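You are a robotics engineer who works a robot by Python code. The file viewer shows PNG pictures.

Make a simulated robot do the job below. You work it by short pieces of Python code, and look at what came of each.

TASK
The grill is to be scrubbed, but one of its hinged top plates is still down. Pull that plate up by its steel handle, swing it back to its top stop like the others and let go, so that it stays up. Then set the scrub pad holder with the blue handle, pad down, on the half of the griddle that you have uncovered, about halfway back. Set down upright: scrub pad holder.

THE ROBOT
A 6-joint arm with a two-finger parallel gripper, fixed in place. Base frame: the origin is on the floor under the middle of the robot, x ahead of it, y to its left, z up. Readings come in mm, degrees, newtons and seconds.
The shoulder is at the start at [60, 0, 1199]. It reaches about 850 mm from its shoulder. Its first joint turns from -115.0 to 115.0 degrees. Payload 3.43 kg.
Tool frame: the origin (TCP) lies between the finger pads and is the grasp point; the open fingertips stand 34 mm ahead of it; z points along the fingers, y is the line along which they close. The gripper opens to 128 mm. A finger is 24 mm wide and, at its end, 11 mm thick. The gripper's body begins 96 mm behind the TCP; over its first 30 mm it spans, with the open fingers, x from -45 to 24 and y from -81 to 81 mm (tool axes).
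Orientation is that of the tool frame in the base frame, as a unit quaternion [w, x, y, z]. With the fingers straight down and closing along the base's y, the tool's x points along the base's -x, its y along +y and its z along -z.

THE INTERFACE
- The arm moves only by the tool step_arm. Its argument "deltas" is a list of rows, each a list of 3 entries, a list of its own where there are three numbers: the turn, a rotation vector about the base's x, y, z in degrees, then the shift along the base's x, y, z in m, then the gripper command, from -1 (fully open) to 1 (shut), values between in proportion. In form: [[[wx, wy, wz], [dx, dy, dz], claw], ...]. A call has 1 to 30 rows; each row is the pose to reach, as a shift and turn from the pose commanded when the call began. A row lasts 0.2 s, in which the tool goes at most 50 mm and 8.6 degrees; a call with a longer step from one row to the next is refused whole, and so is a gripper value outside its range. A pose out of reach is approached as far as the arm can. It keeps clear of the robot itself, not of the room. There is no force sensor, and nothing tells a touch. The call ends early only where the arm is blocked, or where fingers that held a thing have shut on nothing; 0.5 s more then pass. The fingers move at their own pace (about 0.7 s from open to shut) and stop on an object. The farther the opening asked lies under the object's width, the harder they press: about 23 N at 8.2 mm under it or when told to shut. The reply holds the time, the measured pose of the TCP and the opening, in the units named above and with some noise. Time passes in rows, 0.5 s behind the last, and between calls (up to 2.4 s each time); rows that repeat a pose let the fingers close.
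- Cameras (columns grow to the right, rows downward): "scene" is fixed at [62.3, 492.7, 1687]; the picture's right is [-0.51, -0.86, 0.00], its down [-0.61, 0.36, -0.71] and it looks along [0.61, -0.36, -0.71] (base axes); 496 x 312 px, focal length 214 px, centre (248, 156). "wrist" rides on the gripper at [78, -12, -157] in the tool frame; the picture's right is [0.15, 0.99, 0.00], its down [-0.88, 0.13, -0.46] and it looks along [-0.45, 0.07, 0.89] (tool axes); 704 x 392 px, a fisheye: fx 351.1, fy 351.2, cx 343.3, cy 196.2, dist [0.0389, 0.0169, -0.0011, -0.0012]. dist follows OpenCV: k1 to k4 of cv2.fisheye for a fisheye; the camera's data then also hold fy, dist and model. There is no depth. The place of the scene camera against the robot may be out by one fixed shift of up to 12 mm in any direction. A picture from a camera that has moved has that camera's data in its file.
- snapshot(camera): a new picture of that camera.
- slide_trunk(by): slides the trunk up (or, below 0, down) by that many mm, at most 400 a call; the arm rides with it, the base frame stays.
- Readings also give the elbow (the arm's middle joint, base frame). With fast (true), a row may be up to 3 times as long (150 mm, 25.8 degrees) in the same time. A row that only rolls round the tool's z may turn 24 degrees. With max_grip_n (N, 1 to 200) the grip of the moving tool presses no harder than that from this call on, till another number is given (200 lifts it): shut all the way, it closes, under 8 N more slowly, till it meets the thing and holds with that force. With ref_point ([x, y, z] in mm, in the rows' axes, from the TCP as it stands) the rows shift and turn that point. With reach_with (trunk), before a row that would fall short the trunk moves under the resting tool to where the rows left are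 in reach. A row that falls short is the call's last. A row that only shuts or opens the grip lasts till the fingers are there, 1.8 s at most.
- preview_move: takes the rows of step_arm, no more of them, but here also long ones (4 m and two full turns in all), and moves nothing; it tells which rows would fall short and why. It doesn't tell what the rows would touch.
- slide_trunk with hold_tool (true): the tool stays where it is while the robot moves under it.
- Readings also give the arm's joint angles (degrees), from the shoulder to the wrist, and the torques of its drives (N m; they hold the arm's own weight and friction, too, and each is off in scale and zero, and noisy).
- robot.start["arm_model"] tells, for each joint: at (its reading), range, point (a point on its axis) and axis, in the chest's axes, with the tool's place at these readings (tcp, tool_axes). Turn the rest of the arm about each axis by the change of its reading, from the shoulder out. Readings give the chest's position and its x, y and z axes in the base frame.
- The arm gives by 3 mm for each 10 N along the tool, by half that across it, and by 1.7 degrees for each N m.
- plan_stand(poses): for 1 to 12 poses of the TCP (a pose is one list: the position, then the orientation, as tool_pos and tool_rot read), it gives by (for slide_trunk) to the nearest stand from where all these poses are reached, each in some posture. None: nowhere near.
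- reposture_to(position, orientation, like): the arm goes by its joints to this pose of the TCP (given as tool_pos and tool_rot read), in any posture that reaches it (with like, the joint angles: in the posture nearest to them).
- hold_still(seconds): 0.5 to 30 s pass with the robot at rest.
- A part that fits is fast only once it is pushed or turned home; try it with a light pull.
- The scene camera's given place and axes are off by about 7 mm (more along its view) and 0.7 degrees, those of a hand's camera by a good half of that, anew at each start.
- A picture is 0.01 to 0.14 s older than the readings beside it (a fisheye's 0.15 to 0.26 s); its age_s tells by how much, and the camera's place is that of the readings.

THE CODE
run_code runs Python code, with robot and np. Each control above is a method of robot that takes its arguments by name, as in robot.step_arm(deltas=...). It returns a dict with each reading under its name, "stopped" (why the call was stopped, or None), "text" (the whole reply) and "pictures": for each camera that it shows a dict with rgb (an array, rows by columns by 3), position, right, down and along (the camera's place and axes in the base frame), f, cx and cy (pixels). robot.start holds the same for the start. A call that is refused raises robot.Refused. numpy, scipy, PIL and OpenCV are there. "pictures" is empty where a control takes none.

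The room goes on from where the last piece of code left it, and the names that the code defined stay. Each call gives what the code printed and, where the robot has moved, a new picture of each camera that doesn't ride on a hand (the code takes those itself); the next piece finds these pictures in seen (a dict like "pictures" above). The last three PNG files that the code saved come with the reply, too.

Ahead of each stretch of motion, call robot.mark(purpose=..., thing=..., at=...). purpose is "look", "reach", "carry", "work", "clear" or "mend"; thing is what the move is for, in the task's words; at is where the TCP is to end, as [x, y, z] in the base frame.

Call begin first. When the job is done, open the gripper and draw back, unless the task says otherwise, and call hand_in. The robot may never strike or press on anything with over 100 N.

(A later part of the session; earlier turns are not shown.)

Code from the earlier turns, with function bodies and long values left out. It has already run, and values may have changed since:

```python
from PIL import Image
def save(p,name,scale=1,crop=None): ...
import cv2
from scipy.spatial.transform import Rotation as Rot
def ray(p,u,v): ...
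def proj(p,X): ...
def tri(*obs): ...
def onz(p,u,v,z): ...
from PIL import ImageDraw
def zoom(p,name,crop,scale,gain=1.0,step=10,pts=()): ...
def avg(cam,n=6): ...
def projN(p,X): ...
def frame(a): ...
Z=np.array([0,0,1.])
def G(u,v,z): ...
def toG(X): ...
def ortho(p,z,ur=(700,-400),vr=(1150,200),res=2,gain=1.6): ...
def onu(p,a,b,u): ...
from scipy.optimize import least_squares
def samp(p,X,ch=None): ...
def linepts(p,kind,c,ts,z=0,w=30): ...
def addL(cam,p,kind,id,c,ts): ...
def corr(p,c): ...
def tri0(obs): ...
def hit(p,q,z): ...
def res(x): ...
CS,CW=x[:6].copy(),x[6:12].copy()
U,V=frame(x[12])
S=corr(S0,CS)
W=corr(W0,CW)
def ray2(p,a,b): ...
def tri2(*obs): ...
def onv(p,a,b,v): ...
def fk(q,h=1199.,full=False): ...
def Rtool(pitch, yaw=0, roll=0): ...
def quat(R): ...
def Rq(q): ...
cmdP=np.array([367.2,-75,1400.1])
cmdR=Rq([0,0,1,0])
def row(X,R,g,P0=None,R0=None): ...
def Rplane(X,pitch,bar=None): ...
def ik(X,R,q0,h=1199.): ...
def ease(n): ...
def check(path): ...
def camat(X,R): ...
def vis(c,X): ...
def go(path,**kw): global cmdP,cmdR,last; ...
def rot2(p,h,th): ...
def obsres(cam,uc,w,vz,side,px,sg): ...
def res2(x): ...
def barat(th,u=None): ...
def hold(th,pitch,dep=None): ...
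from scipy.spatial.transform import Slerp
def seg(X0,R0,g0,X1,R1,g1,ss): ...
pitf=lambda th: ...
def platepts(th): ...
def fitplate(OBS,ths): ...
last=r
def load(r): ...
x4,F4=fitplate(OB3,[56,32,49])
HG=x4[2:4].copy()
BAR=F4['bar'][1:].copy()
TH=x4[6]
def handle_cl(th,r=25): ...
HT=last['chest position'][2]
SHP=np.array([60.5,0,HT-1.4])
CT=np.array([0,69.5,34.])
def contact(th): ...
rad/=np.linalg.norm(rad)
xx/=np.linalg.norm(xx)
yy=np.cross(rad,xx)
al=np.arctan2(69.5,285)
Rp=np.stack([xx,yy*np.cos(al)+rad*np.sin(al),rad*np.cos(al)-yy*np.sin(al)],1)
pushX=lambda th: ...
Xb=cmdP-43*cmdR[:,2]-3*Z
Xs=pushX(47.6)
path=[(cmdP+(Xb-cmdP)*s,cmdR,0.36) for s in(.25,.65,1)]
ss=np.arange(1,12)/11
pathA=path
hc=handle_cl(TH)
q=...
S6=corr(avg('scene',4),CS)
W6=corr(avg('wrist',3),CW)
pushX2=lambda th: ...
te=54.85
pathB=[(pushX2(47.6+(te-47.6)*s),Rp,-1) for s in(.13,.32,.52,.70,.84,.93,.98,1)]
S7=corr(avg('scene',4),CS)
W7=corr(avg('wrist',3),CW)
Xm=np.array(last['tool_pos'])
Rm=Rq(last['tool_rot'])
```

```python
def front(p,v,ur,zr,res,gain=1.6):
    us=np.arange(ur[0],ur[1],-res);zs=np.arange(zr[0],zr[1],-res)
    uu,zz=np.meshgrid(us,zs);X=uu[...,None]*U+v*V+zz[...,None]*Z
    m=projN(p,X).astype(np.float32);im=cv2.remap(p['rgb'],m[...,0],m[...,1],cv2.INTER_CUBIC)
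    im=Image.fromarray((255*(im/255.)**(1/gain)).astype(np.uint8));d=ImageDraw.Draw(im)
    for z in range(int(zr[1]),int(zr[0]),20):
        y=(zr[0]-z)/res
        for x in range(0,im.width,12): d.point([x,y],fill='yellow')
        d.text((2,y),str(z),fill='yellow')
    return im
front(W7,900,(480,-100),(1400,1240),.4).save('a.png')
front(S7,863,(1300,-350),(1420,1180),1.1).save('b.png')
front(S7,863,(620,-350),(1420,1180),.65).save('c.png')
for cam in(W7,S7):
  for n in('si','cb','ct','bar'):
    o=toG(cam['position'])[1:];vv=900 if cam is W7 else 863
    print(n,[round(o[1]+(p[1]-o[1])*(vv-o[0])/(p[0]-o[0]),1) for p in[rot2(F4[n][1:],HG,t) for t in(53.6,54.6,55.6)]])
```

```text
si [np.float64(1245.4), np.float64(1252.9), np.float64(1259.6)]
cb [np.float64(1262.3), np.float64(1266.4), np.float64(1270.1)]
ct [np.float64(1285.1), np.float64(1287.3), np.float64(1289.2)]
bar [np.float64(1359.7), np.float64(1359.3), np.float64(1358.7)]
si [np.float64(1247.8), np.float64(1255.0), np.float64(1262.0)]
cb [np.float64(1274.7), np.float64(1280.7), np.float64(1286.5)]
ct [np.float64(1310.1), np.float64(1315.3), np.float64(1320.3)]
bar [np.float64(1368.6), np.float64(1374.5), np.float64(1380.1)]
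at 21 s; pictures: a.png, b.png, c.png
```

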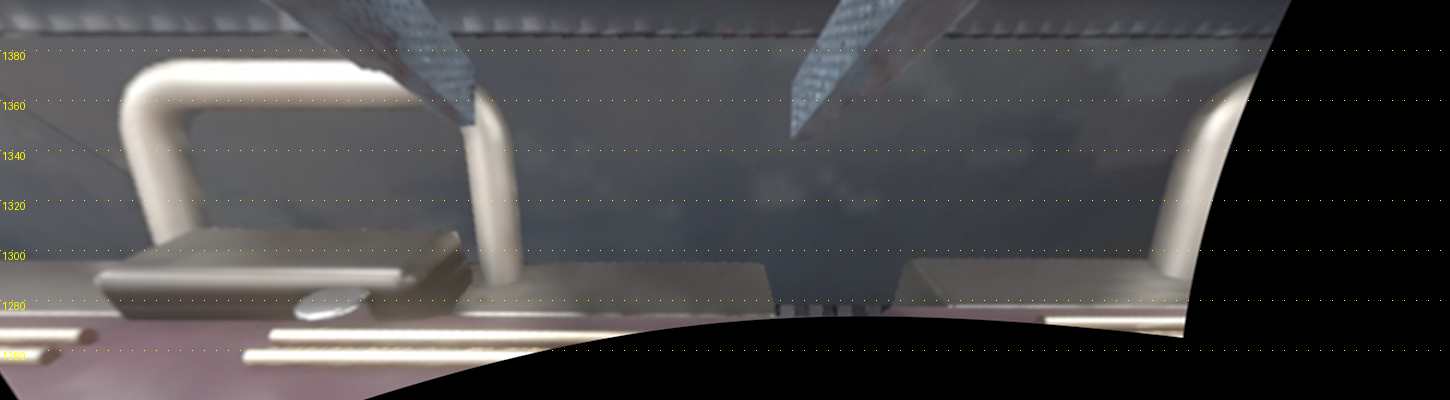

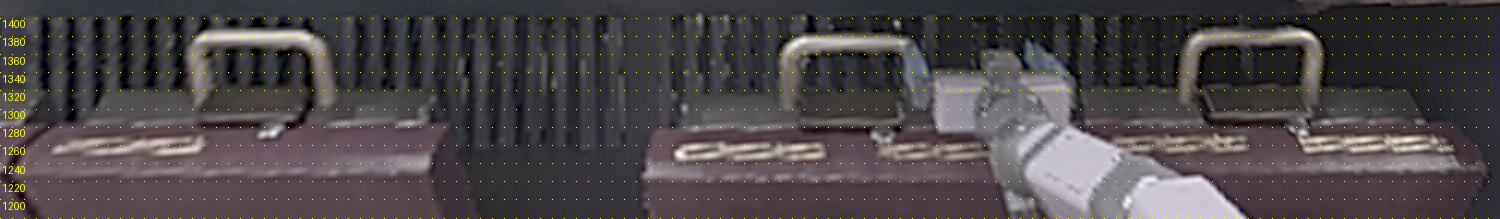

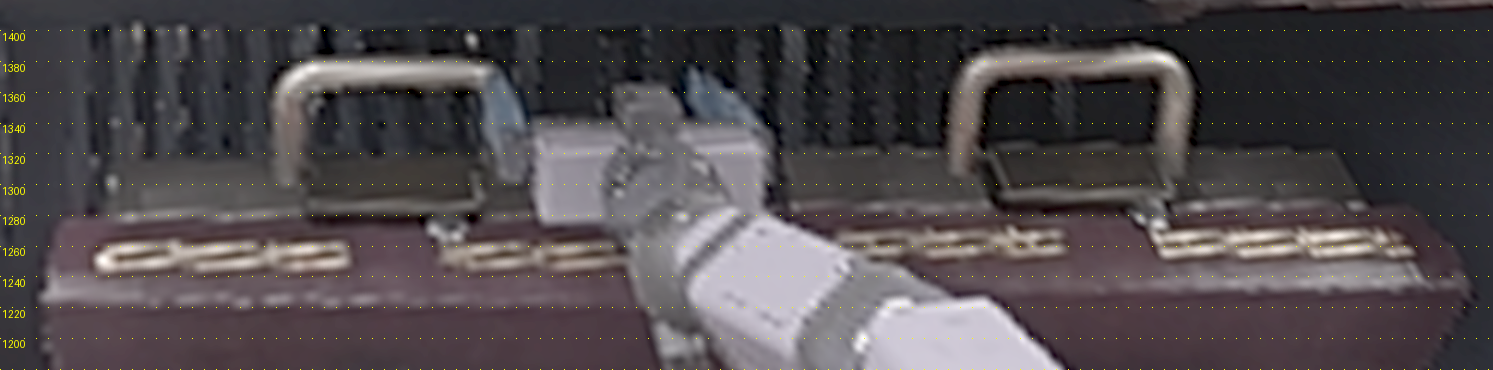

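```python
ZG=841
pad=[toG(onz(W,*q,z)) for q,z in[((103,79.5),ZG),((150.5,148),ZG),((96.5,81),860),((144.5,153),860),((125,168),860)]];print(pad)
for z in(960,970,980,990): print(z,[toG(onz(W,*q,z)) for q in[(49.5,99.5),(103,170)]],[toG(onz(S,*q,z)) for q in[(391.5,126.5),(355.5,121.3)]])
HB=G(-41,809,972);yawh=-7.65
def Rh(pitch,yaw):
    h=V*np.cos(np.radians(yaw))+U*np.sin(np.radians(yaw));z=h*np.cos(np.radians(pitch))-Z*np.sin(np.radians(pitch));x=np.cross(Z,h)
    return np.stack([x,np.cross(z,x),z],1)
Rhg=Rh(17,yawh);Xhp=HB-100*Rhg[:,2];DT=160
Xe=cmdP+G(-2,3,-1)
def bez(Ps,s):
    Ps=[np.array(p,float) for p in Ps]
    while len(Ps)>1: Ps=[a+(b-a)*s for a,b in zip(Ps,Ps[1:])]
    return Ps[0]
def retreat(X0):
    n=16;sl=Slerp([0,1],Rot.from_matrix([Rp,Rhg]));rs=np.cumsum([0,0,.3,.7,1,1,1,1,1,1,1,1,1,1,.7,.3]);rs/=rs[-1]
    return [(bez([X0,G(205,735,1335),G(70,712,1270),Xhp+DT*Z],s),sl(min(r,1)).as_matrix(),-1+0.7*r) for s,r in zip(ease(n),rs)]
path=[(Xe,Rp,-1)]+retreat(Xe)
poly=np.array([rot2(p,HG,54.5) for p in[(640,850),(1015,850),(1015,970),(580,992),(580,970),(635,915)]],np.float32)
q=np.array(last['joint angles'])
for X,R,g in path:
    q,e=ik(X,R,np.r_[q[:3],max(q[3],25),q[4:]],HT);gp=(1-g)*32
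    tips=np.array([X+R@[a,s*(gp+b),c] for a in(-12,12) for s in(1,-1) for b in(0,20) for c in(34,0)])
    body=np.array([X+R@[a,b,c] for a in(-45,24) for b in(-81,81) for c in(-96,-170)])
    print(toG(X),q.round(0),round(e,1),'plate gap',round(min(-cv2.pointPolygonTest(poly,tuple(map(float,toG(t)[1:])),True) for t in tips)),'top',body[:,2].max().round())
print(check(path),robot.preview_move(deltas=[row(*p) for p in path])['text'])
```

```text
[array([-130.2,  749.9,  841. ]), array([ 66.5, 774.7, 841. ]), array([-133.6,  753.4,  860. ]), array([ 66.3, 783.5, 860. ]), array([ 55.8, 858.1, 860. ])]
960 [array([-158.5,  808. ,  960. ]), array([ 35., 823., 960.])] [array([-162. ,  824.9,  960. ]), array([ 28.5, 829.8, 960. ])]
970 [array([-153.4,  798.9,  970. ]), array([ 36.8, 813.6, 970. ])] [array([-154.4,  809.3,  970. ]), array([ 33.4, 814.1, 970. ])]
980 [array([-148.3,  789.9,  980. ]), array([ 38.6, 804.3, 980. ])] [array([-146.9,  793.7,  980. ]), array([ 38.3, 798.5, 980. ])]
990 [array([-143.3,  780.7,  990. ]), array([ 40.4, 795. , 990. ])] [array([-139.2,  778.1,  990. ]), array([ 43.3, 782.8, 990. ])]
[ 223.9  873.9 1354.1] [ 29.  80.   0.  13.  65. -15. -64.] 2.3 plate gap -16 top 1395.0
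[ 222.   862.  1352.3] [ 29.  70.   0.  34.  40. -21. -38.] 0.0 plate gap -13 top 1393.0
[ 218.1  845.8 1349.3] [ 28.  63.   0.  47.  31. -27. -28.] 0.0 plate gap 3 top 1390.0
[ 211.6  826.8 1344.7] [ 28.  58.   0.  58.  28. -32. -22.] 0.0 plate gap 21 top 1389.0
[ 201.8  806.9 1338.3] [ 28.  53.   0.  68.  28. -37. -15.] 0.0 plate gap 40 top 1390.0
[ 188.3  787.4 1329.9] [ 28.  49.   0.  76.  28. -40.  -7.] 0.0 plate gap 45 top 1393.0
[ 171.1  769.5 1319.2] [ 29.  46.   0.  83.  29. -43.   1.] 0.0 plate gap 43 top 1392.0
[ 150.6  753.9 1306.3] [ 30.  44.   0.  89.  28. -45.  10.] 0.0 plate gap 48 top 1390.0
[ 127.6  741.1 1291.3] [ 31.  43.   0.  93.  27. -46.  20.] 0.0 plate gap 60 top 1385.0
[ 102.9  731.2 1274.4] [ 34.  42.   0.  97.  25. -47.  29.] 0.0 plate gap 72 top 1377.0
[  77.7  724.  1256.2] [ 36.  42.   0. 100.  22. -47.  39.] 0.0 plate gap 74 top 1367.0
[  53.2  719.2 1237.2] [ 39.  42.   0. 101.  19. -46.  49.] 0.0 plate gap 70 top 1354.0
[  30.4  716.3 1218.2] [ 42.  43.   0. 102.  16. -46.  58.] 0.0 plate gap 68 top 1340.0
[  10.2  714.8 1200.1] [ 45.  45.   0. 102.  12. -44.  68.] 0.0 plate gap 64 top 1326.0
[  -6.6  714.2 1184. ] [ 47.  46.   0. 101.   9. -42.  77.] 0.0 plate gap 65 top 1311.0
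[ -19.6  714.1 1170.6] [ 49.  47.   0. 100.   6. -41.  84.] 0.0 plate gap 68 top 1298.0
[ -28.3  714.2 1161.2] [ 50.  49.   0. 100.   4. -41.  88.] 0.0 plate gap 72 top 1288.0
[31.9  7.7] every row is in reach
at 21 s; pictures: scene
```

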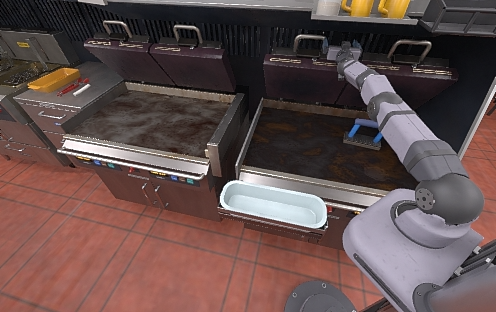

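```python
robot.mark(purpose='work',thing='hinged top plate, by its steel handle',at=[float(a) for a in Xe])
go([(Xe,Rp,-1)])
S8=corr(avg('scene',4),CS);W8=corr(avg('wrist',3),CW)
a=np.vstack([np.array(front(w,900,(480,-100),(1400,1240),.4)) for w in(W7,W8)]);Image.fromarray(a).save('a.png')
a=np.vstack([np.array(front(w,863,(620,-350),(1420,1180),.65)) for w in(S7,S8)]);Image.fromarray(a).save('b.png')
def stripez(p,ur,v=863,zr=(1238,1280)):
    us=np.arange(*ur,2.);zs=np.arange(*zr,.5);uu,zz=np.meshgrid(us,zs);pr=samp(p,uu[...,None]*U+v*V+zz[...,None]*Z,1).mean(1);w=np.clip(pr-(pr.max()+pr.min())/2,0,None);return round((w@zs)/w.sum(),1)
for s_ in(S7,S8): print(stripez(s_,(400,540)),stripez(s_,(-60,40)),stripez(s_,(-280,-140)),'bars',stripez(s_,(335,400),zr=(1355,1400)),stripez(s_,(-115,-45),zr=(1355,1400)))
```

```text
t: 21.5
tool_pos: [773.0, -458.7, 1355.2]
tool_rot: [0.682, 0.25, 0.639, -0.254]
finger_gap: 128.0
joint angles: [28.9, 79.1, 0.0, 14.1, 63.7, -14.5, -62.8]
joint torques: [1.9, -17.6, -0.02, -6.22, -0.18, -0.66, -0.2]
elbow: [317.6, -139.9, 1323.6]
joints allow a turn about the tool's z of: [240.0, -110.0]
trunk travel left (down, up): [-987.0, 3.0]
chest position: [-0.1, 0.7, 1301.6]
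chest axes: [[1.0, 0.0, 0.0003], [0.0, 1.0, -0.0004], [-0.0003, 0.0004, 1.0]]
stopped None G [ 221.9  871.  1355.2] err [-2.  -2.8  1.1] [-0.1  0.2  0.4]
1254.0 1262.6 1261.0 bars 1374.6 1380.3
1255.6 1262.6 1261.1 bars 1375.9 1380.2
at 21 s; pictures: scene, a.png, b.png
```

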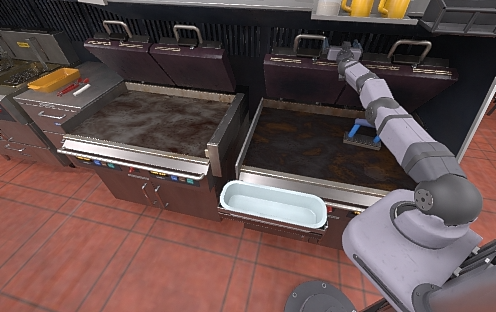

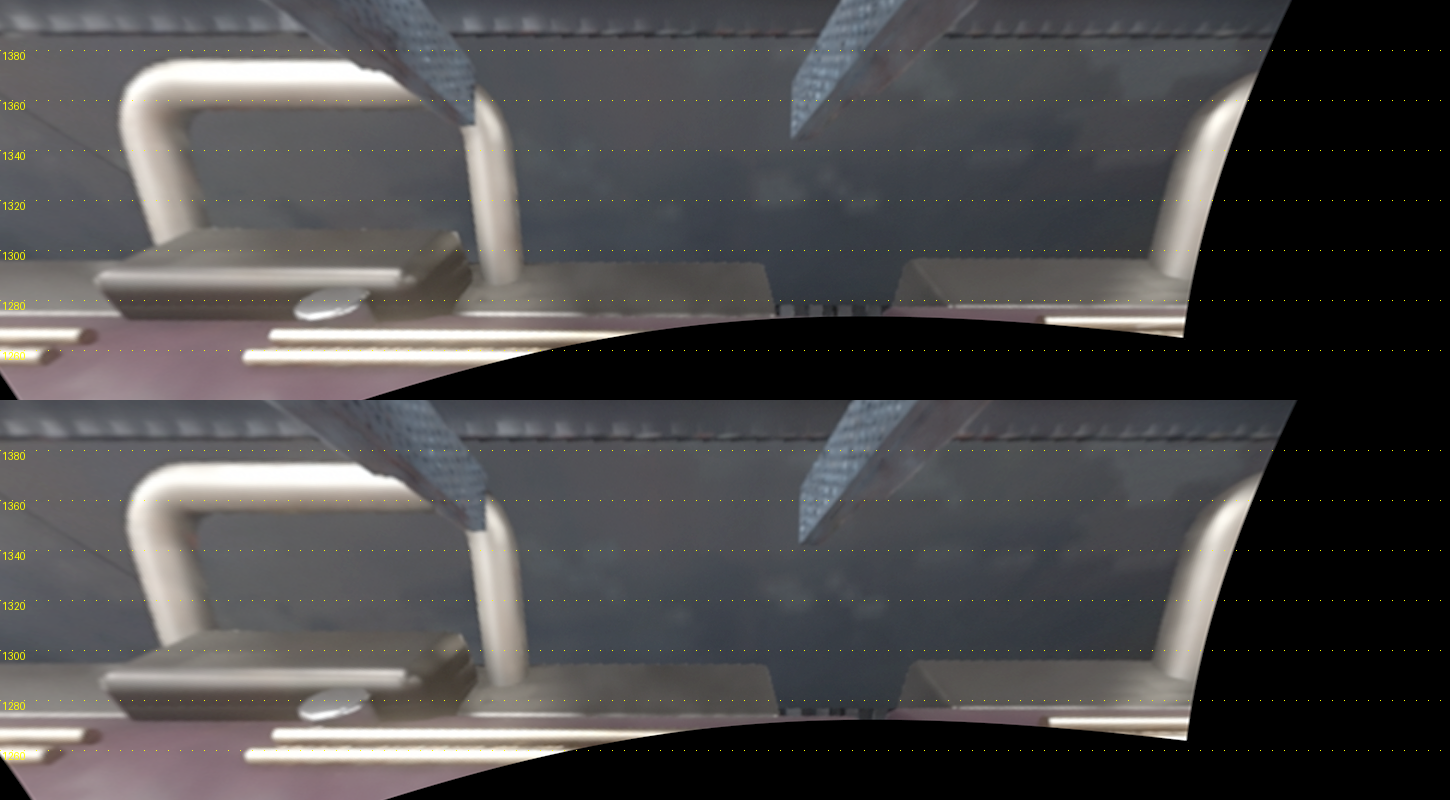

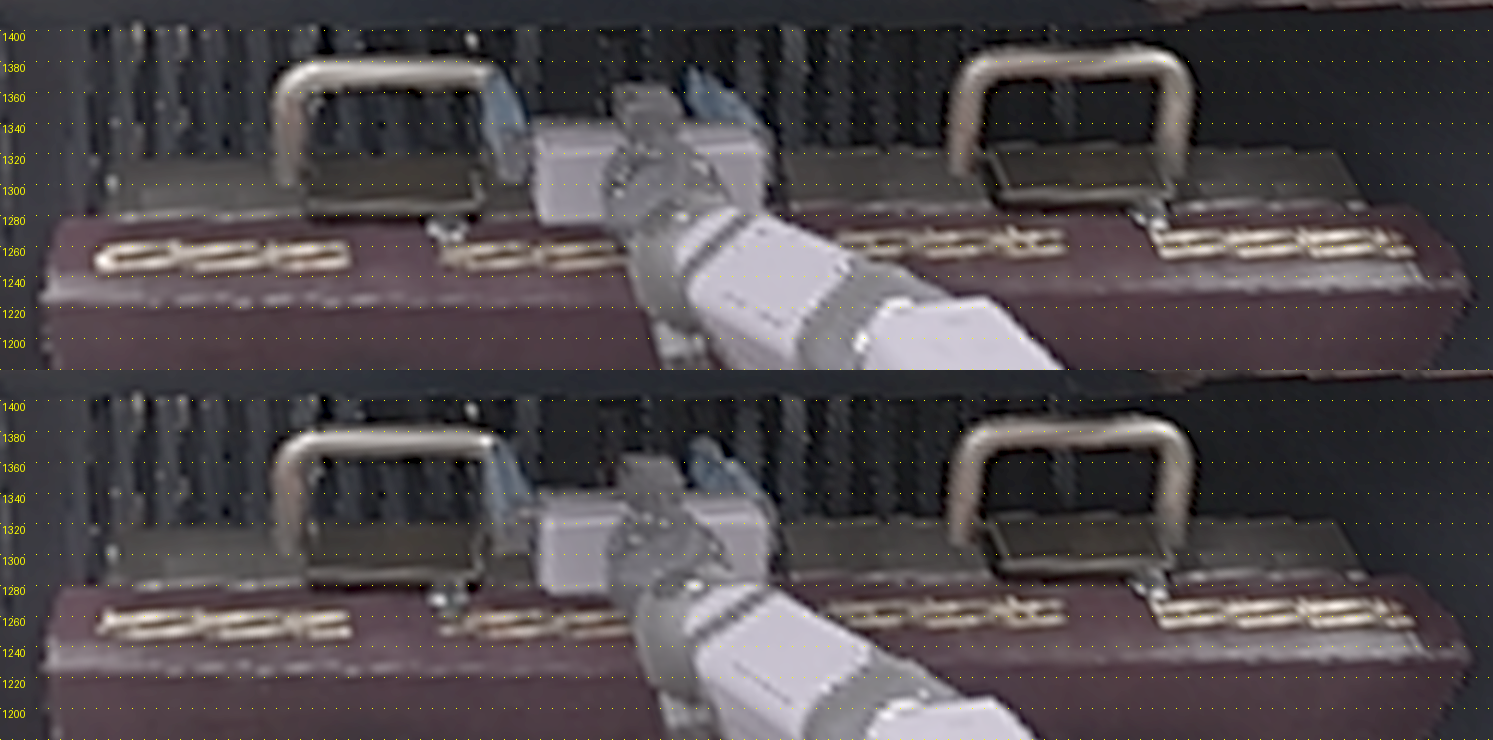

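```python
HB=G(-44,803,976);Xhp=HB-100*Rhg[:,2]
path=retreat(cmdP.copy())
pv=robot.preview_move(deltas=[row(*p) for p in path])['text'];print(check(path),pv)
if pv.startswith('every'):
    robot.mark(purpose='reach',thing='scrub pad holder with the blue handle',at=[float(a) for a in HB])
    r=go(path)
    if r['stopped'] is None and np.linalg.norm(np.array(r['tool_pos'])-cmdP)<8:
        r=robot.slide_trunk(by=-DT);last=r;print(r['text']);cmdP=cmdP-DT*Z;print(toG(np.array(r['tool_pos'])-cmdP))
    S9=corr(avg('scene',4),CS);W9=corr(avg('wrist',3),CW)
    zoom(W9,'a.png',(0,0,704,392),2,1.7,50,pts=[HB,G(37,807,977),G(-149,791,980),G(-130,750,841),G(66.5,775,841)])
    front(S9,863,(620,-350),(1420,1180),.65).save('b.png')
    s_=S9;print(stripez(s_,(400,540)),stripez(s_,(190,300)),stripez(s_,(-60,40)),stripez(s_,(-280,-140)),'bars',stripez(s_,(335,400),zr=(1355,1400)),stripez(s_,(-115,-45),zr=(1355,1400)))
```

```text
[32.1  7.7] every row is in reach
t: 25.2
tool_pos: [478.3, -522.7, 1167.1]
tool_rot: [0.563, 0.762, 0.258, 0.191]
finger_gap: 83.5
joint angles: [50.7, 46.7, 0.0, 101.5, 2.9, -41.1, 88.4]
joint torques: [0.83, -13.87, -0.07, -4.59, -0.11, -1.29, -0.02]
elbow: [211.0, -185.9, 1480.2]
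joints allow a turn about the tool's z of: [80.0, -260.0]
trunk travel left (down, up): [-981.0, 9.0]
chest position: [-1.3, -0.5, 1300.4]
chest axes: [[1.0, 0.0, 0.0001], [0.0, 1.0, -0.0001], [-0.0001, 0.0001, 1.0]]
stopped None G [ -31.7  707.8 1167.1] err [-0.4 -0.4  1.9] [0.1 0.  0.1]
t: 27.7
tool_pos: [477.2, -523.1, 1007.5]
tool_rot: [0.563, 0.761, 0.259, 0.19]
finger_gap: 83.5
joint angles: [50.6, 46.6, 0.0, 101.7, 2.9, -41.1, 88.3]
joint torques: [0.57, -14.01, -0.09, -4.84, -0.07, -1.36, -0.02]
elbow: [209.9, -183.2, 1322.9]
trunk travel left (down, up): [-821.0, 169.0]
chest position: [0.0, -0.2, 1141.6]
chest axes: [[1.0, 0.0, 0.0], [0.0, 1.0, 0.0001], [0.0, -0.0001, 1.0]]
[-1.4 -0.9  2.3]
1255.7 1254.9 1262.6 1261.5 bars 1376.2 1380.3
at 28 s; pictures: scene, a.png, b.png
```

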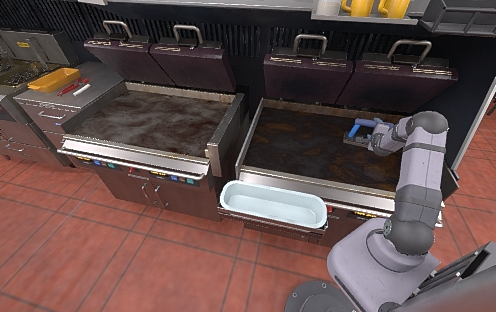

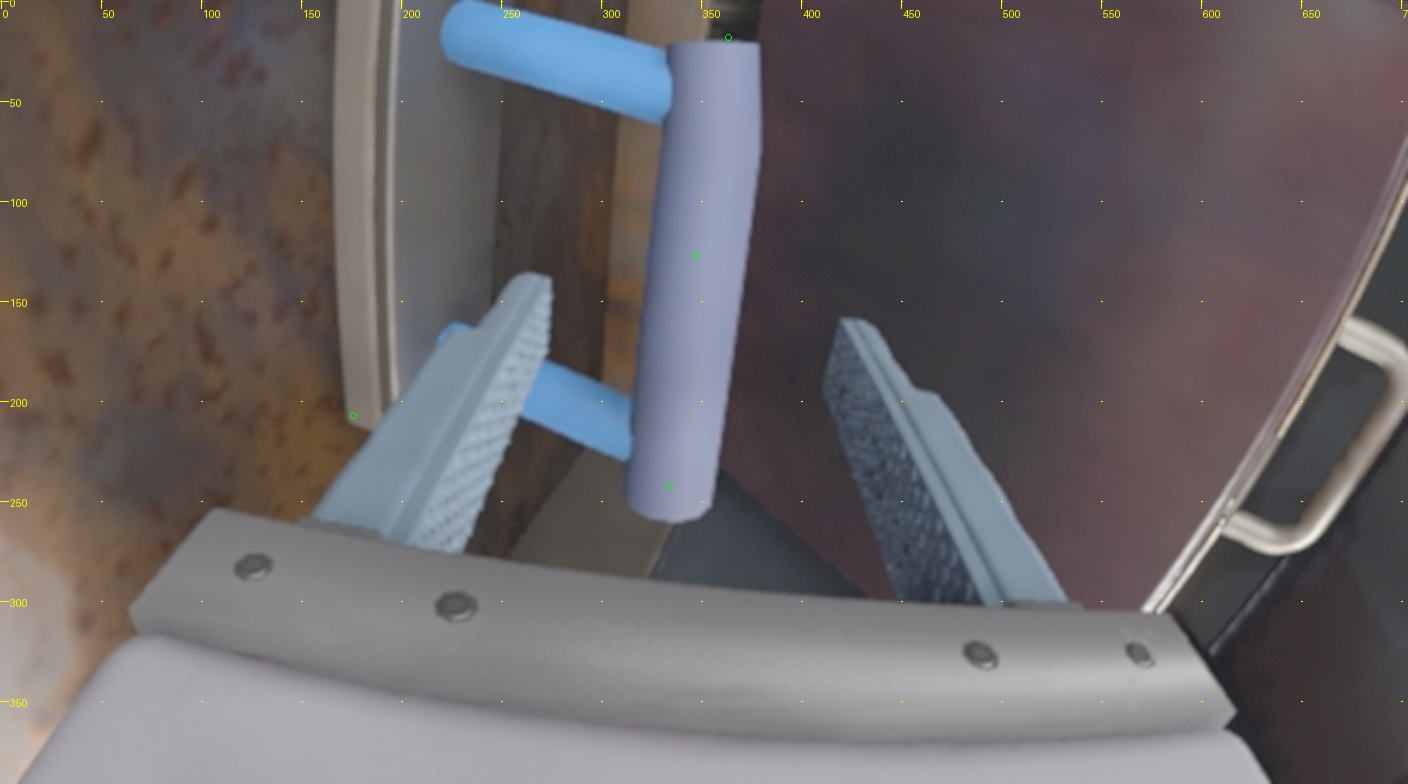

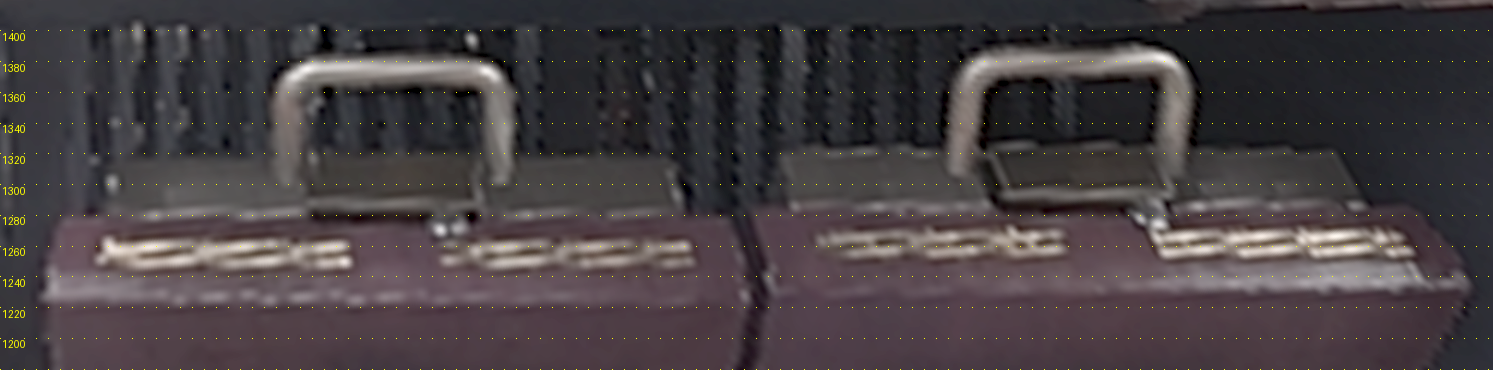

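```python
for nm,obs in {'R end':[(W,49.5,99.5),(W9,334,250)],'L end':[(W,103,170),(W9,356,21)],'L foot':[(W,125,151),(W9,230,16)],'pad FR':[(W,103,79.5),(W9,173,211)],'base FR':[(W,96.5,81),(W9,198,215)]}.items():
    X,e=tri(*obs);print(nm,toG(X),e)
# cylinder fit to the grip's outline
E=[(W9,328.5,80),(W9,322,140),(W9,315,200),(W9,312,240),(W9,380,80),(W9,371.5,140),(W9,362,200),(W9,357,240),(W,60,130.3),(W,80,155.5),(W,48,114),(W,80,124.5),(W,95,146.5),(W,60,96.5)]
def rc(x):
    c=G(-45,x[0],x[1]);a=U*np.cos(np.radians(x[2]))+V*np.sin(np.radians(x[2]))+Z*np.tan(np.radians(x[3]));r=[]
    for o in E:
        o,d=ray(*o);n=np.cross(a,d);r.append(abs((c-o)@n)/np.linalg.norm(n)-x[4])
    return r
fc=least_squares(rc,[803,976,7,0,17]);print(fc.x.round(1),np.round(fc.fun,1))
print([toG(onz(W9,*q,841)) for q in[(168,10),(166,100),(172,205)]],[toG(onz(W9,*q,862)) for q in[(196,10),(195,100),(198,190),(250,50),(246,130)]])
Image.fromarray(ortho(S9,841,res=1.2)).save('a.png');zoom(W9,'b.png',(150,0,420,280),4,1.7,20)
```

```text
R end [-147.5  783.4  984.1] [2.7, 2.7]
L end [ 35.2 813.8 969.9] [1.5, 1.5]
L foot [ 26.8 825.6 856.2] [0.9, 0.9]
pad FR [-130.5  747.4  841.2] [2.1, 2.1]
base FR [-131.7  751.3  864.2] [0.7, 0.7]
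[800.9 977.2   7.4  -1.9  19.2] [-1.1 -0.7  0.5  0.1 -0.6 -0.4 -0.6  0.6  0.8 -1.2  1.4  1.2 -0.9  0.9]
[array([ 36.4, 767.4, 841. ]), array([-31.4, 757.7, 841. ]), array([-124.1,  745.2,  841. ])] [array([ 36. , 774.6, 862. ]), array([-31.9, 768.4, 862. ]), array([-110.4,  759.6,  862. ]), array([ -8. , 849.8, 862. ]), array([-87.2, 841.5, 862. ])]
at 28 s; pictures: a.png, b.png
```

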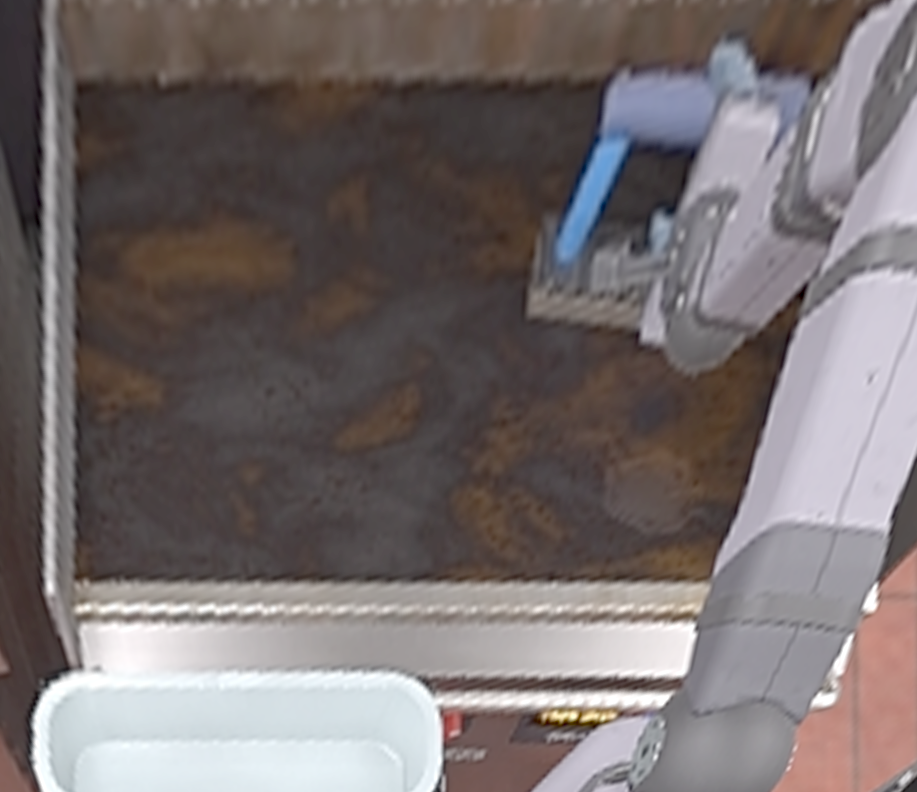

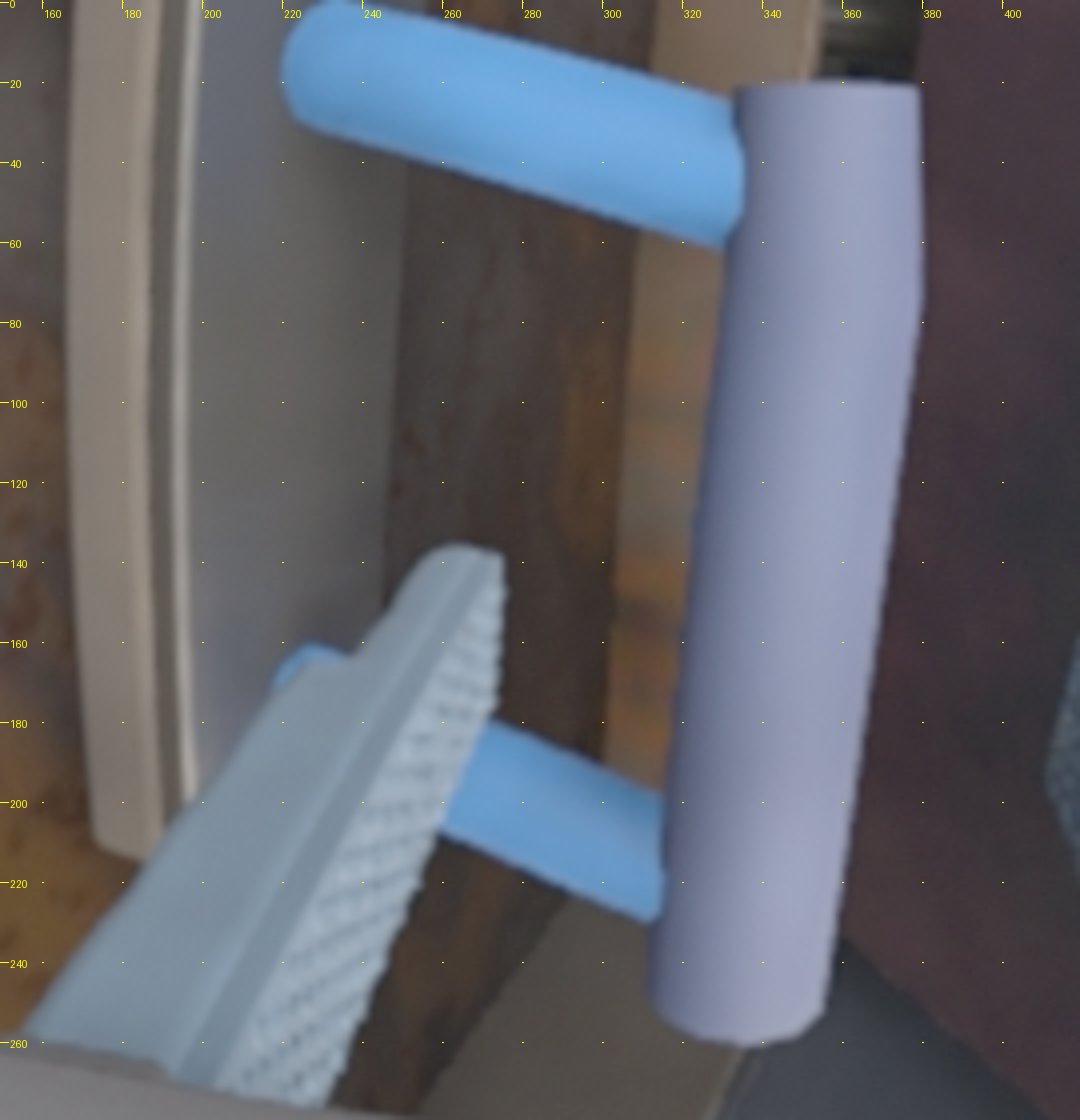

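```python
HB=G(-44,802,977)
Rhg2=Rhg@Rot.from_euler('z',-1.7,degrees=True).as_matrix();print(toG(Rhg2[:,0]*100))
Xh=HB+G(0.7,0.5,-1.8)
g0=-0.3
path=seg(cmdP,cmdR,g0,Xh,Rhg2,-0.1,ease(5))+[(Xh,Rhg2,-0.05),(Xh,Rhg2,1)]
pv=robot.preview_move(deltas=[row(*p) for p in path])['text'];print(check(path),pv)
if pv.startswith('every'):
    go(path)
    S10=corr(avg('scene',3),CS);W10=corr(avg('wrist',3),CW)
    zoom(W10,'a.png',(0,0,704,392),2,1.7,50,pts=[HB,G(35,813,972),G(-148,785,982),G(-130.5,747.4,841),G(66.5,773,841)])
    # plan the carry
    Rz=Rot.from_euler('z',7.6,degrees=True).as_matrix();padc=G(-38,805,841);tgt=G(366,765,841)
    Xd=tgt+Rz@(Xh-padc)-1.0*Z;Rd=Rz@Rhg2;sl=Slerp([0,1],Rot.from_matrix([Rhg2,Rd]))
    ctrl=[Xh,Xh+75*Z,Xh+(Xd-Xh)*.2+70*Z-15*V,Xh+(Xd-Xh)*.8+70*Z-15*V,Xd+75*Z,Xd]
    carry=[]
    for s in ease(20):
        X=bez(ctrl,s);carry.append((X,sl(float(np.clip((X-Xh)@U/((Xd-Xh)@U),0,1))).as_matrix(),1))
    carry.insert(-1,(Xd+2.5*Z,Rd,1))
    q=np.array(last['joint angles'])
    for X,R,g in carry: q,e=ik(X,R,q,1141.6);print(toG(X),q.round(),round(e,1))
    print(check(carry),robot.preview_move(deltas=[row(*p) for p in carry])['text'])
```

```text
[99.2 12.4 -2.8]
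[26.2  0.4] every row is in reach
t: 29.8
tool_pos: [534.9, -597.7, 980.7]
tool_rot: [0.569, 0.755, 0.27, 0.183]
finger_gap: 37.5
joint angles: [51.0, 64.3, 0.0, 70.0, 3.5, -27.6, 85.5]
joint torques: [0.97, -14.4, -0.03, -3.64, 0.02, -0.13, -0.05]
elbow: [240.0, -218.5, 1237.9]
joints allow a turn about the tool's z of: [80.0, -260.0]
trunk travel left (down, up): [-821.0, 169.0]
chest position: [-0.1, 0.2, 1141.6]
chest axes: [[1.0, 0.0, 0.0001], [0.0, 1.0, -0.0003], [-0.0001, 0.0003, 1.0]]
stopped None G [-44.7 800.9 980.7] err [-1.4 -1.6  5.5] [-0.4 -0.2  0.2]
[-42.9 802.4 983.1] [ 51.  64.   0.  70.   4. -27.  85.] 0.0
[-40.9 801.9 993. ] [ 51.  62.   0.  71.   4. -26.  85.] 0.0
[ -36.   800.7 1003.5] [ 50.  60.   0.  72.   5. -26.  84.] 0.0
[ -26.6  798.8 1013.7] [ 49.  59.   0.  74.   7. -25.  83.] 0.0
[ -11.4  795.9 1022.6] [ 48.  57.   0.  75.  10. -25.  81.] 0.0
[  10.7  792.1 1029.9] [ 45.  55.   0.  77.  14. -26.  78.] 0.0
[  39.7  787.7 1035.4] [ 42.  54.   0.  79.  19. -27.  74.] 0.0
[  75.2  782.8 1039.2] [ 39.  53.   0.  80.  25. -27.  69.] 0.0
[ 115.6  778.  1041.3] [ 34.  53.   0.  80.  32. -28.  64.] 0.0
[ 158.6  773.5 1041.9] [ 30.  53.   0.  78.  39. -29.  59.] 0.0
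[ 201.6  769.6 1041.1] [ 26.  55.   0.  75.  47. -30.  53.] 0.0
[ 241.9  766.6 1038.8] [ 22.  57.   0.  71.  54. -31.  47.] 0.0
[ 277.4  764.5 1034.8] [ 18.  60.   0.  66.  60. -32.  41.] 0.0
[ 306.5  763.3 1029.2] [ 16.  63.   0.  61.  65. -32.  37.] 0.0
[ 328.5  762.8 1021.8] [ 14.  66.   0.  56.  69. -32.  33.] 0.0
[ 343.7  762.7 1012.8] [ 13.  69.   0.  52.  72. -33.  30.] 0.0
[ 353.1  762.9 1002.6] [ 12.  72.   0.  48.  74. -33.  28.] 0.0
[358.  763.1 992. ] [ 12.  74.   0.  46.  74. -33.  28.] 0.0
[360.  763.2 982.1] [ 12.  76.   0.  44.  74. -33.  28.] 0.0
[360.4 763.2 976.7] [ 11.  77.   0.  43.  74. -33.  28.] 0.0
[360.4 763.2 974.2] [ 11.  77.   0.  43.  74. -33.  28.] 0.0
[43.2  0.8] every row is in reach
at 30 s; pictures: scene, a.png
```

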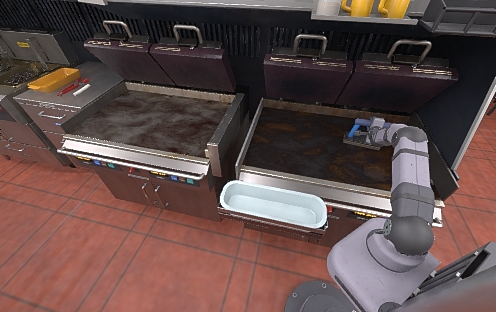

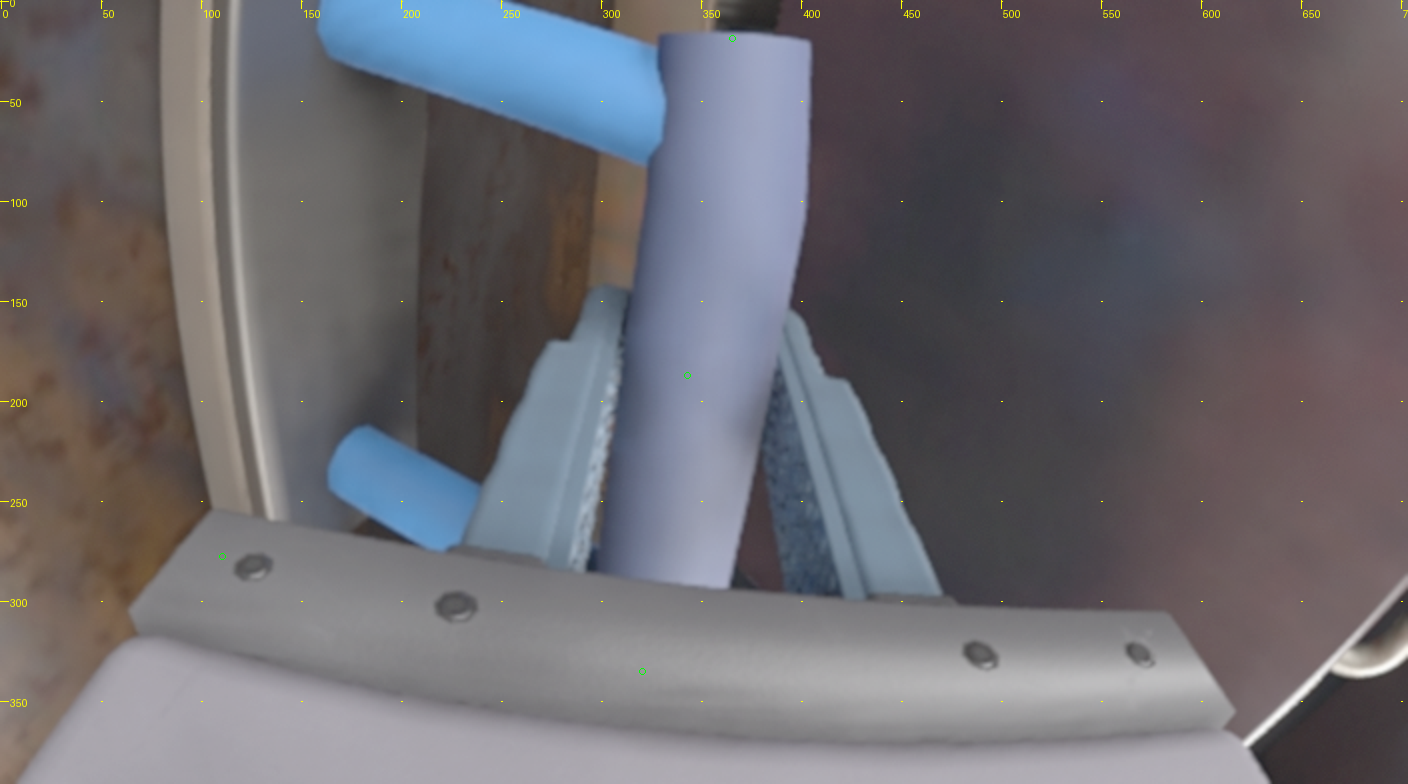

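```python
Xd[2]=978.0
ctrl=[Xh,Xh+78*Z,Xh+(Xd-Xh)*.2+70*Z-15*V,Xh+(Xd-Xh)*.8+70*Z-15*V,Xd+75*Z,Xd]
carry=[]
for s in ease(21):
    X=bez(ctrl,s);carry.append((X,sl(float(np.clip((X-Xh)@U/((Xd-Xh)@U),0,1))).as_matrix(),1))
carry.insert(-1,(Xd+2.5*Z,Rd,1));print(check(carry))
robot.mark(purpose='carry',thing='scrub pad holder with the blue handle',at=[float(a) for a in Xd])
go(carry);load(last)
S11=corr(avg('scene',3),CS);W11=corr(avg('wrist',3),CW)
corners=[tgt+G(a,b,0) for a in(-100,0,100) for b in(-45,)]
zoom(W11,'a.png',(0,0,704,392),2,1.7,50,pts=corners)
zoom(S11,'b.png',(225,85,365,185),9,1.6,pts=corners)
```

```text
[41.5  0.8]
t: 34.6
tool_pos: [793.6, -285.1, 979.7]
tool_rot: [0.554, 0.737, 0.319, 0.219]
finger_gap: 37.5
joint angles: [11.4, 76.4, 0.0, 44.2, 73.6, -33.5, 28.6]
joint torques: [0.8, -19.27, 0.02, -6.35, -0.45, -0.95, 0.06]
elbow: [352.8, -58.2, 1178.6]
joints allow a turn about the tool's z of: [140.0, -200.0]
trunk travel left (down, up): [-821.0, 169.0]
chest position: [0.2, -0.1, 1141.6]
chest axes: [[1.0, 0.0, -0.0002], [0.0, 1.0, 0.0], [0.0002, 0.0, 1.0]]
stopped None G [359.3 762.9 979.7] err [-1.1 -0.3  1.7] [-0.1 -0.1  0. ]
extra torque [-1.3  -0.56  0.41] force fwd,up [-6.4  3.1]
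at 35 s; pictures: scene, a.png, b.png
```

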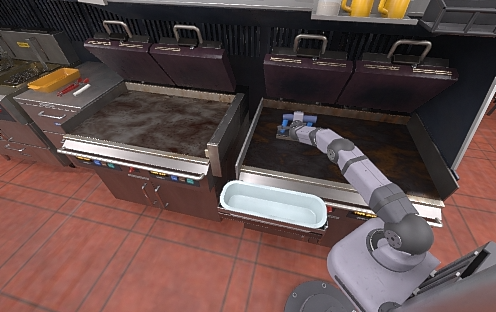

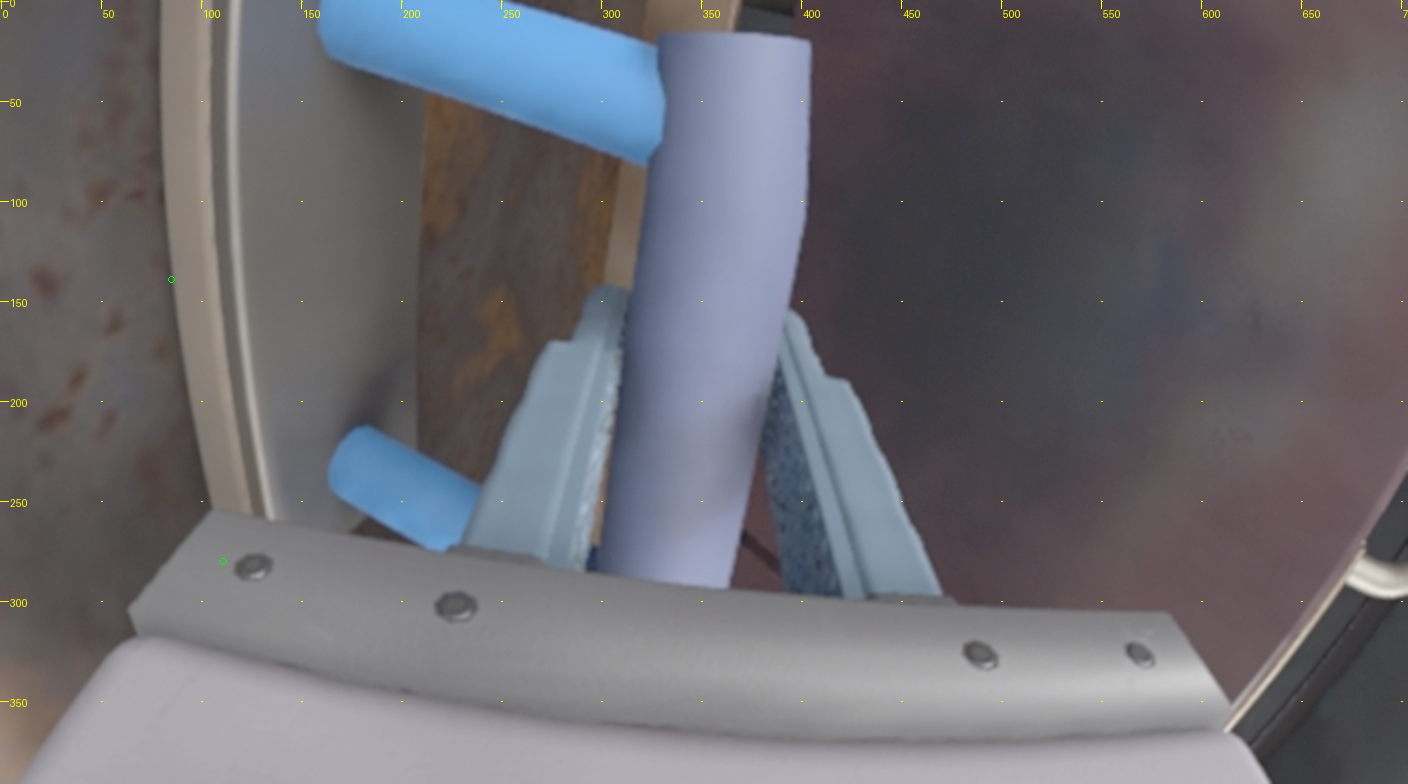

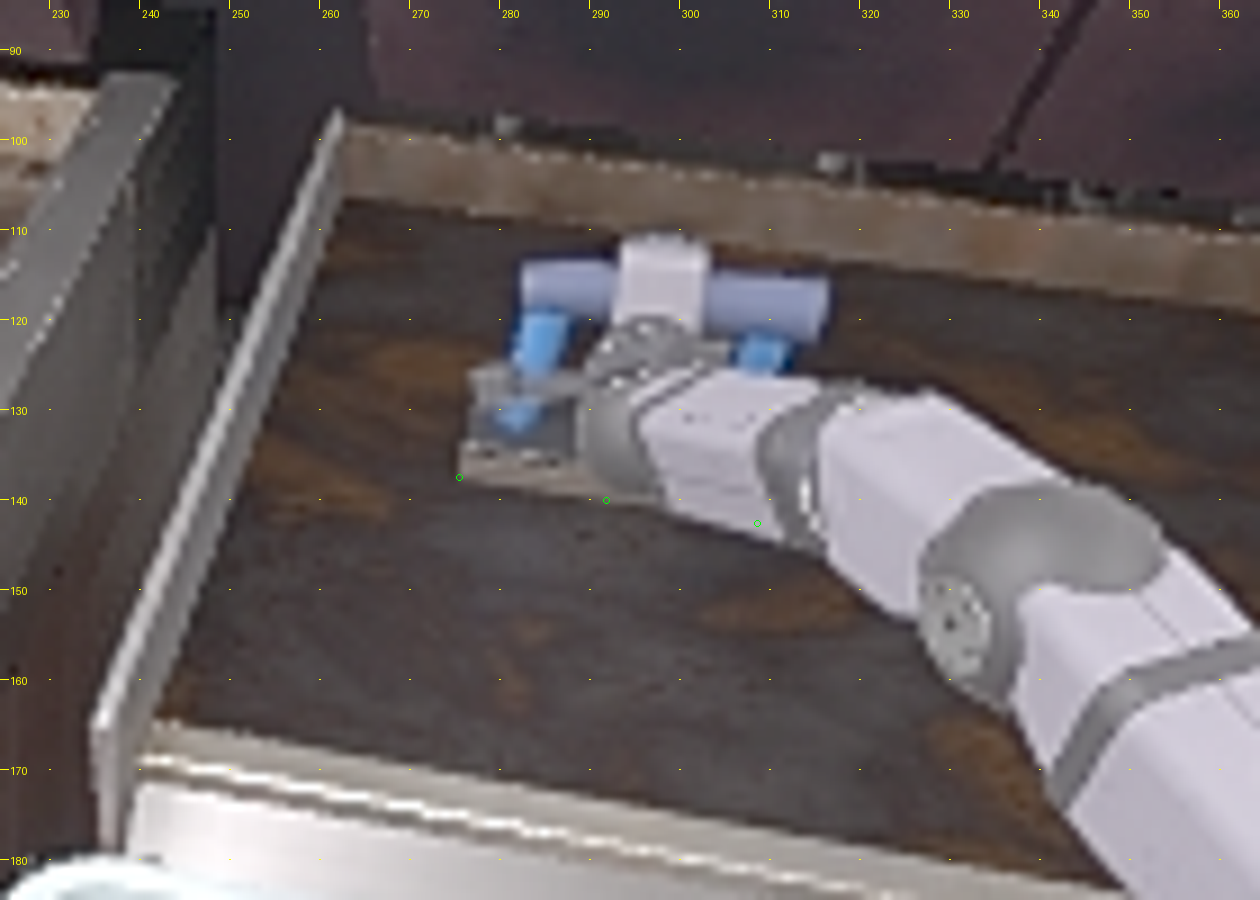

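```python
X0=cmdP.copy();Xf=X0-185*Rd[:,2]-70*U+45*Z
path=[(X0,Rd,-0.3)]+[(bez([X0,X0-80*Rd[:,2],X0-150*Rd[:,2],Xf],s),Rd,-0.3-0.7*float(np.clip((s-.3)/.5,0,1))) for s in ease(8)]
pv=robot.preview_move(deltas=[row(*p) for p in path])['text'];print(check(path),pv,[toG(p[0]) for p in path])
if pv.startswith('every'):
    robot.mark(purpose='clear',thing='scrub pad holder with the blue handle',at=[float(a) for a in Xf])
    go(path)
    S12=corr(avg('scene',4),CS);W12=corr(avg('wrist',3),CW)
    zoom(W12,'a.png',(0,0,704,392),2,1.7,50,pts=corners)
    zoom(S12,'b.png',(220,20,470,200),6,1.6,50,pts=corners)
    s_=S12;print(stripez(s_,(400,540)),stripez(s_,(190,300)),stripez(s_,(-60,40)),stripez(s_,(-280,-140)),'bars',stripez(s_,(335,400),zr=(1355,1400)),stripez(s_,(-115,-45),zr=(1355,1400)))
```

```text
[34.8  0. ] every row is in reach [array([360.4, 763.2, 978. ]), array([360.4, 746.9, 983. ]), array([360. , 721. , 991.2]), array([ 357.8,  690.1, 1002.1]), array([ 351.8,  658.6, 1015.6]), array([ 340.1,  630.6, 1031.7]), array([ 323.2,  608.7, 1049.2]), array([ 304.6,  594. , 1065.7]), array([ 290.6,  586.3, 1077.1])]
t: 37.4
tool_pos: [617.1, -207.5, 1078.3]
tool_rot: [0.553, 0.738, 0.318, 0.221]
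finger_gap: 128.0
joint angles: [5.5, 31.4, 0.0, 112.8, 54.9, -48.0, 58.3]
joint torques: [0.09, -11.91, -0.08, -4.86, -0.37, -1.18, -0.09]
elbow: [243.9, -16.2, 1379.5]
joints allow a turn about the tool's z of: [110.0, -230.0]
trunk travel left (down, up): [-821.0, 169.0]
chest position: [0.2, -0.0, 1141.5]
chest axes: [[1.0, 0.0, -0.0002], [0.0, 1.0, 0.0], [0.0002, 0.0, 1.0]]
stopped None G [ 289.4  583.2 1078.3] err [-1.2 -3.1  1.2] [-0.1  0.2  0.1]
1255.7 1255.2 1262.6 1261.5 bars 1376.4 1380.2
at 37 s; pictures: scene, a.png, b.png
```

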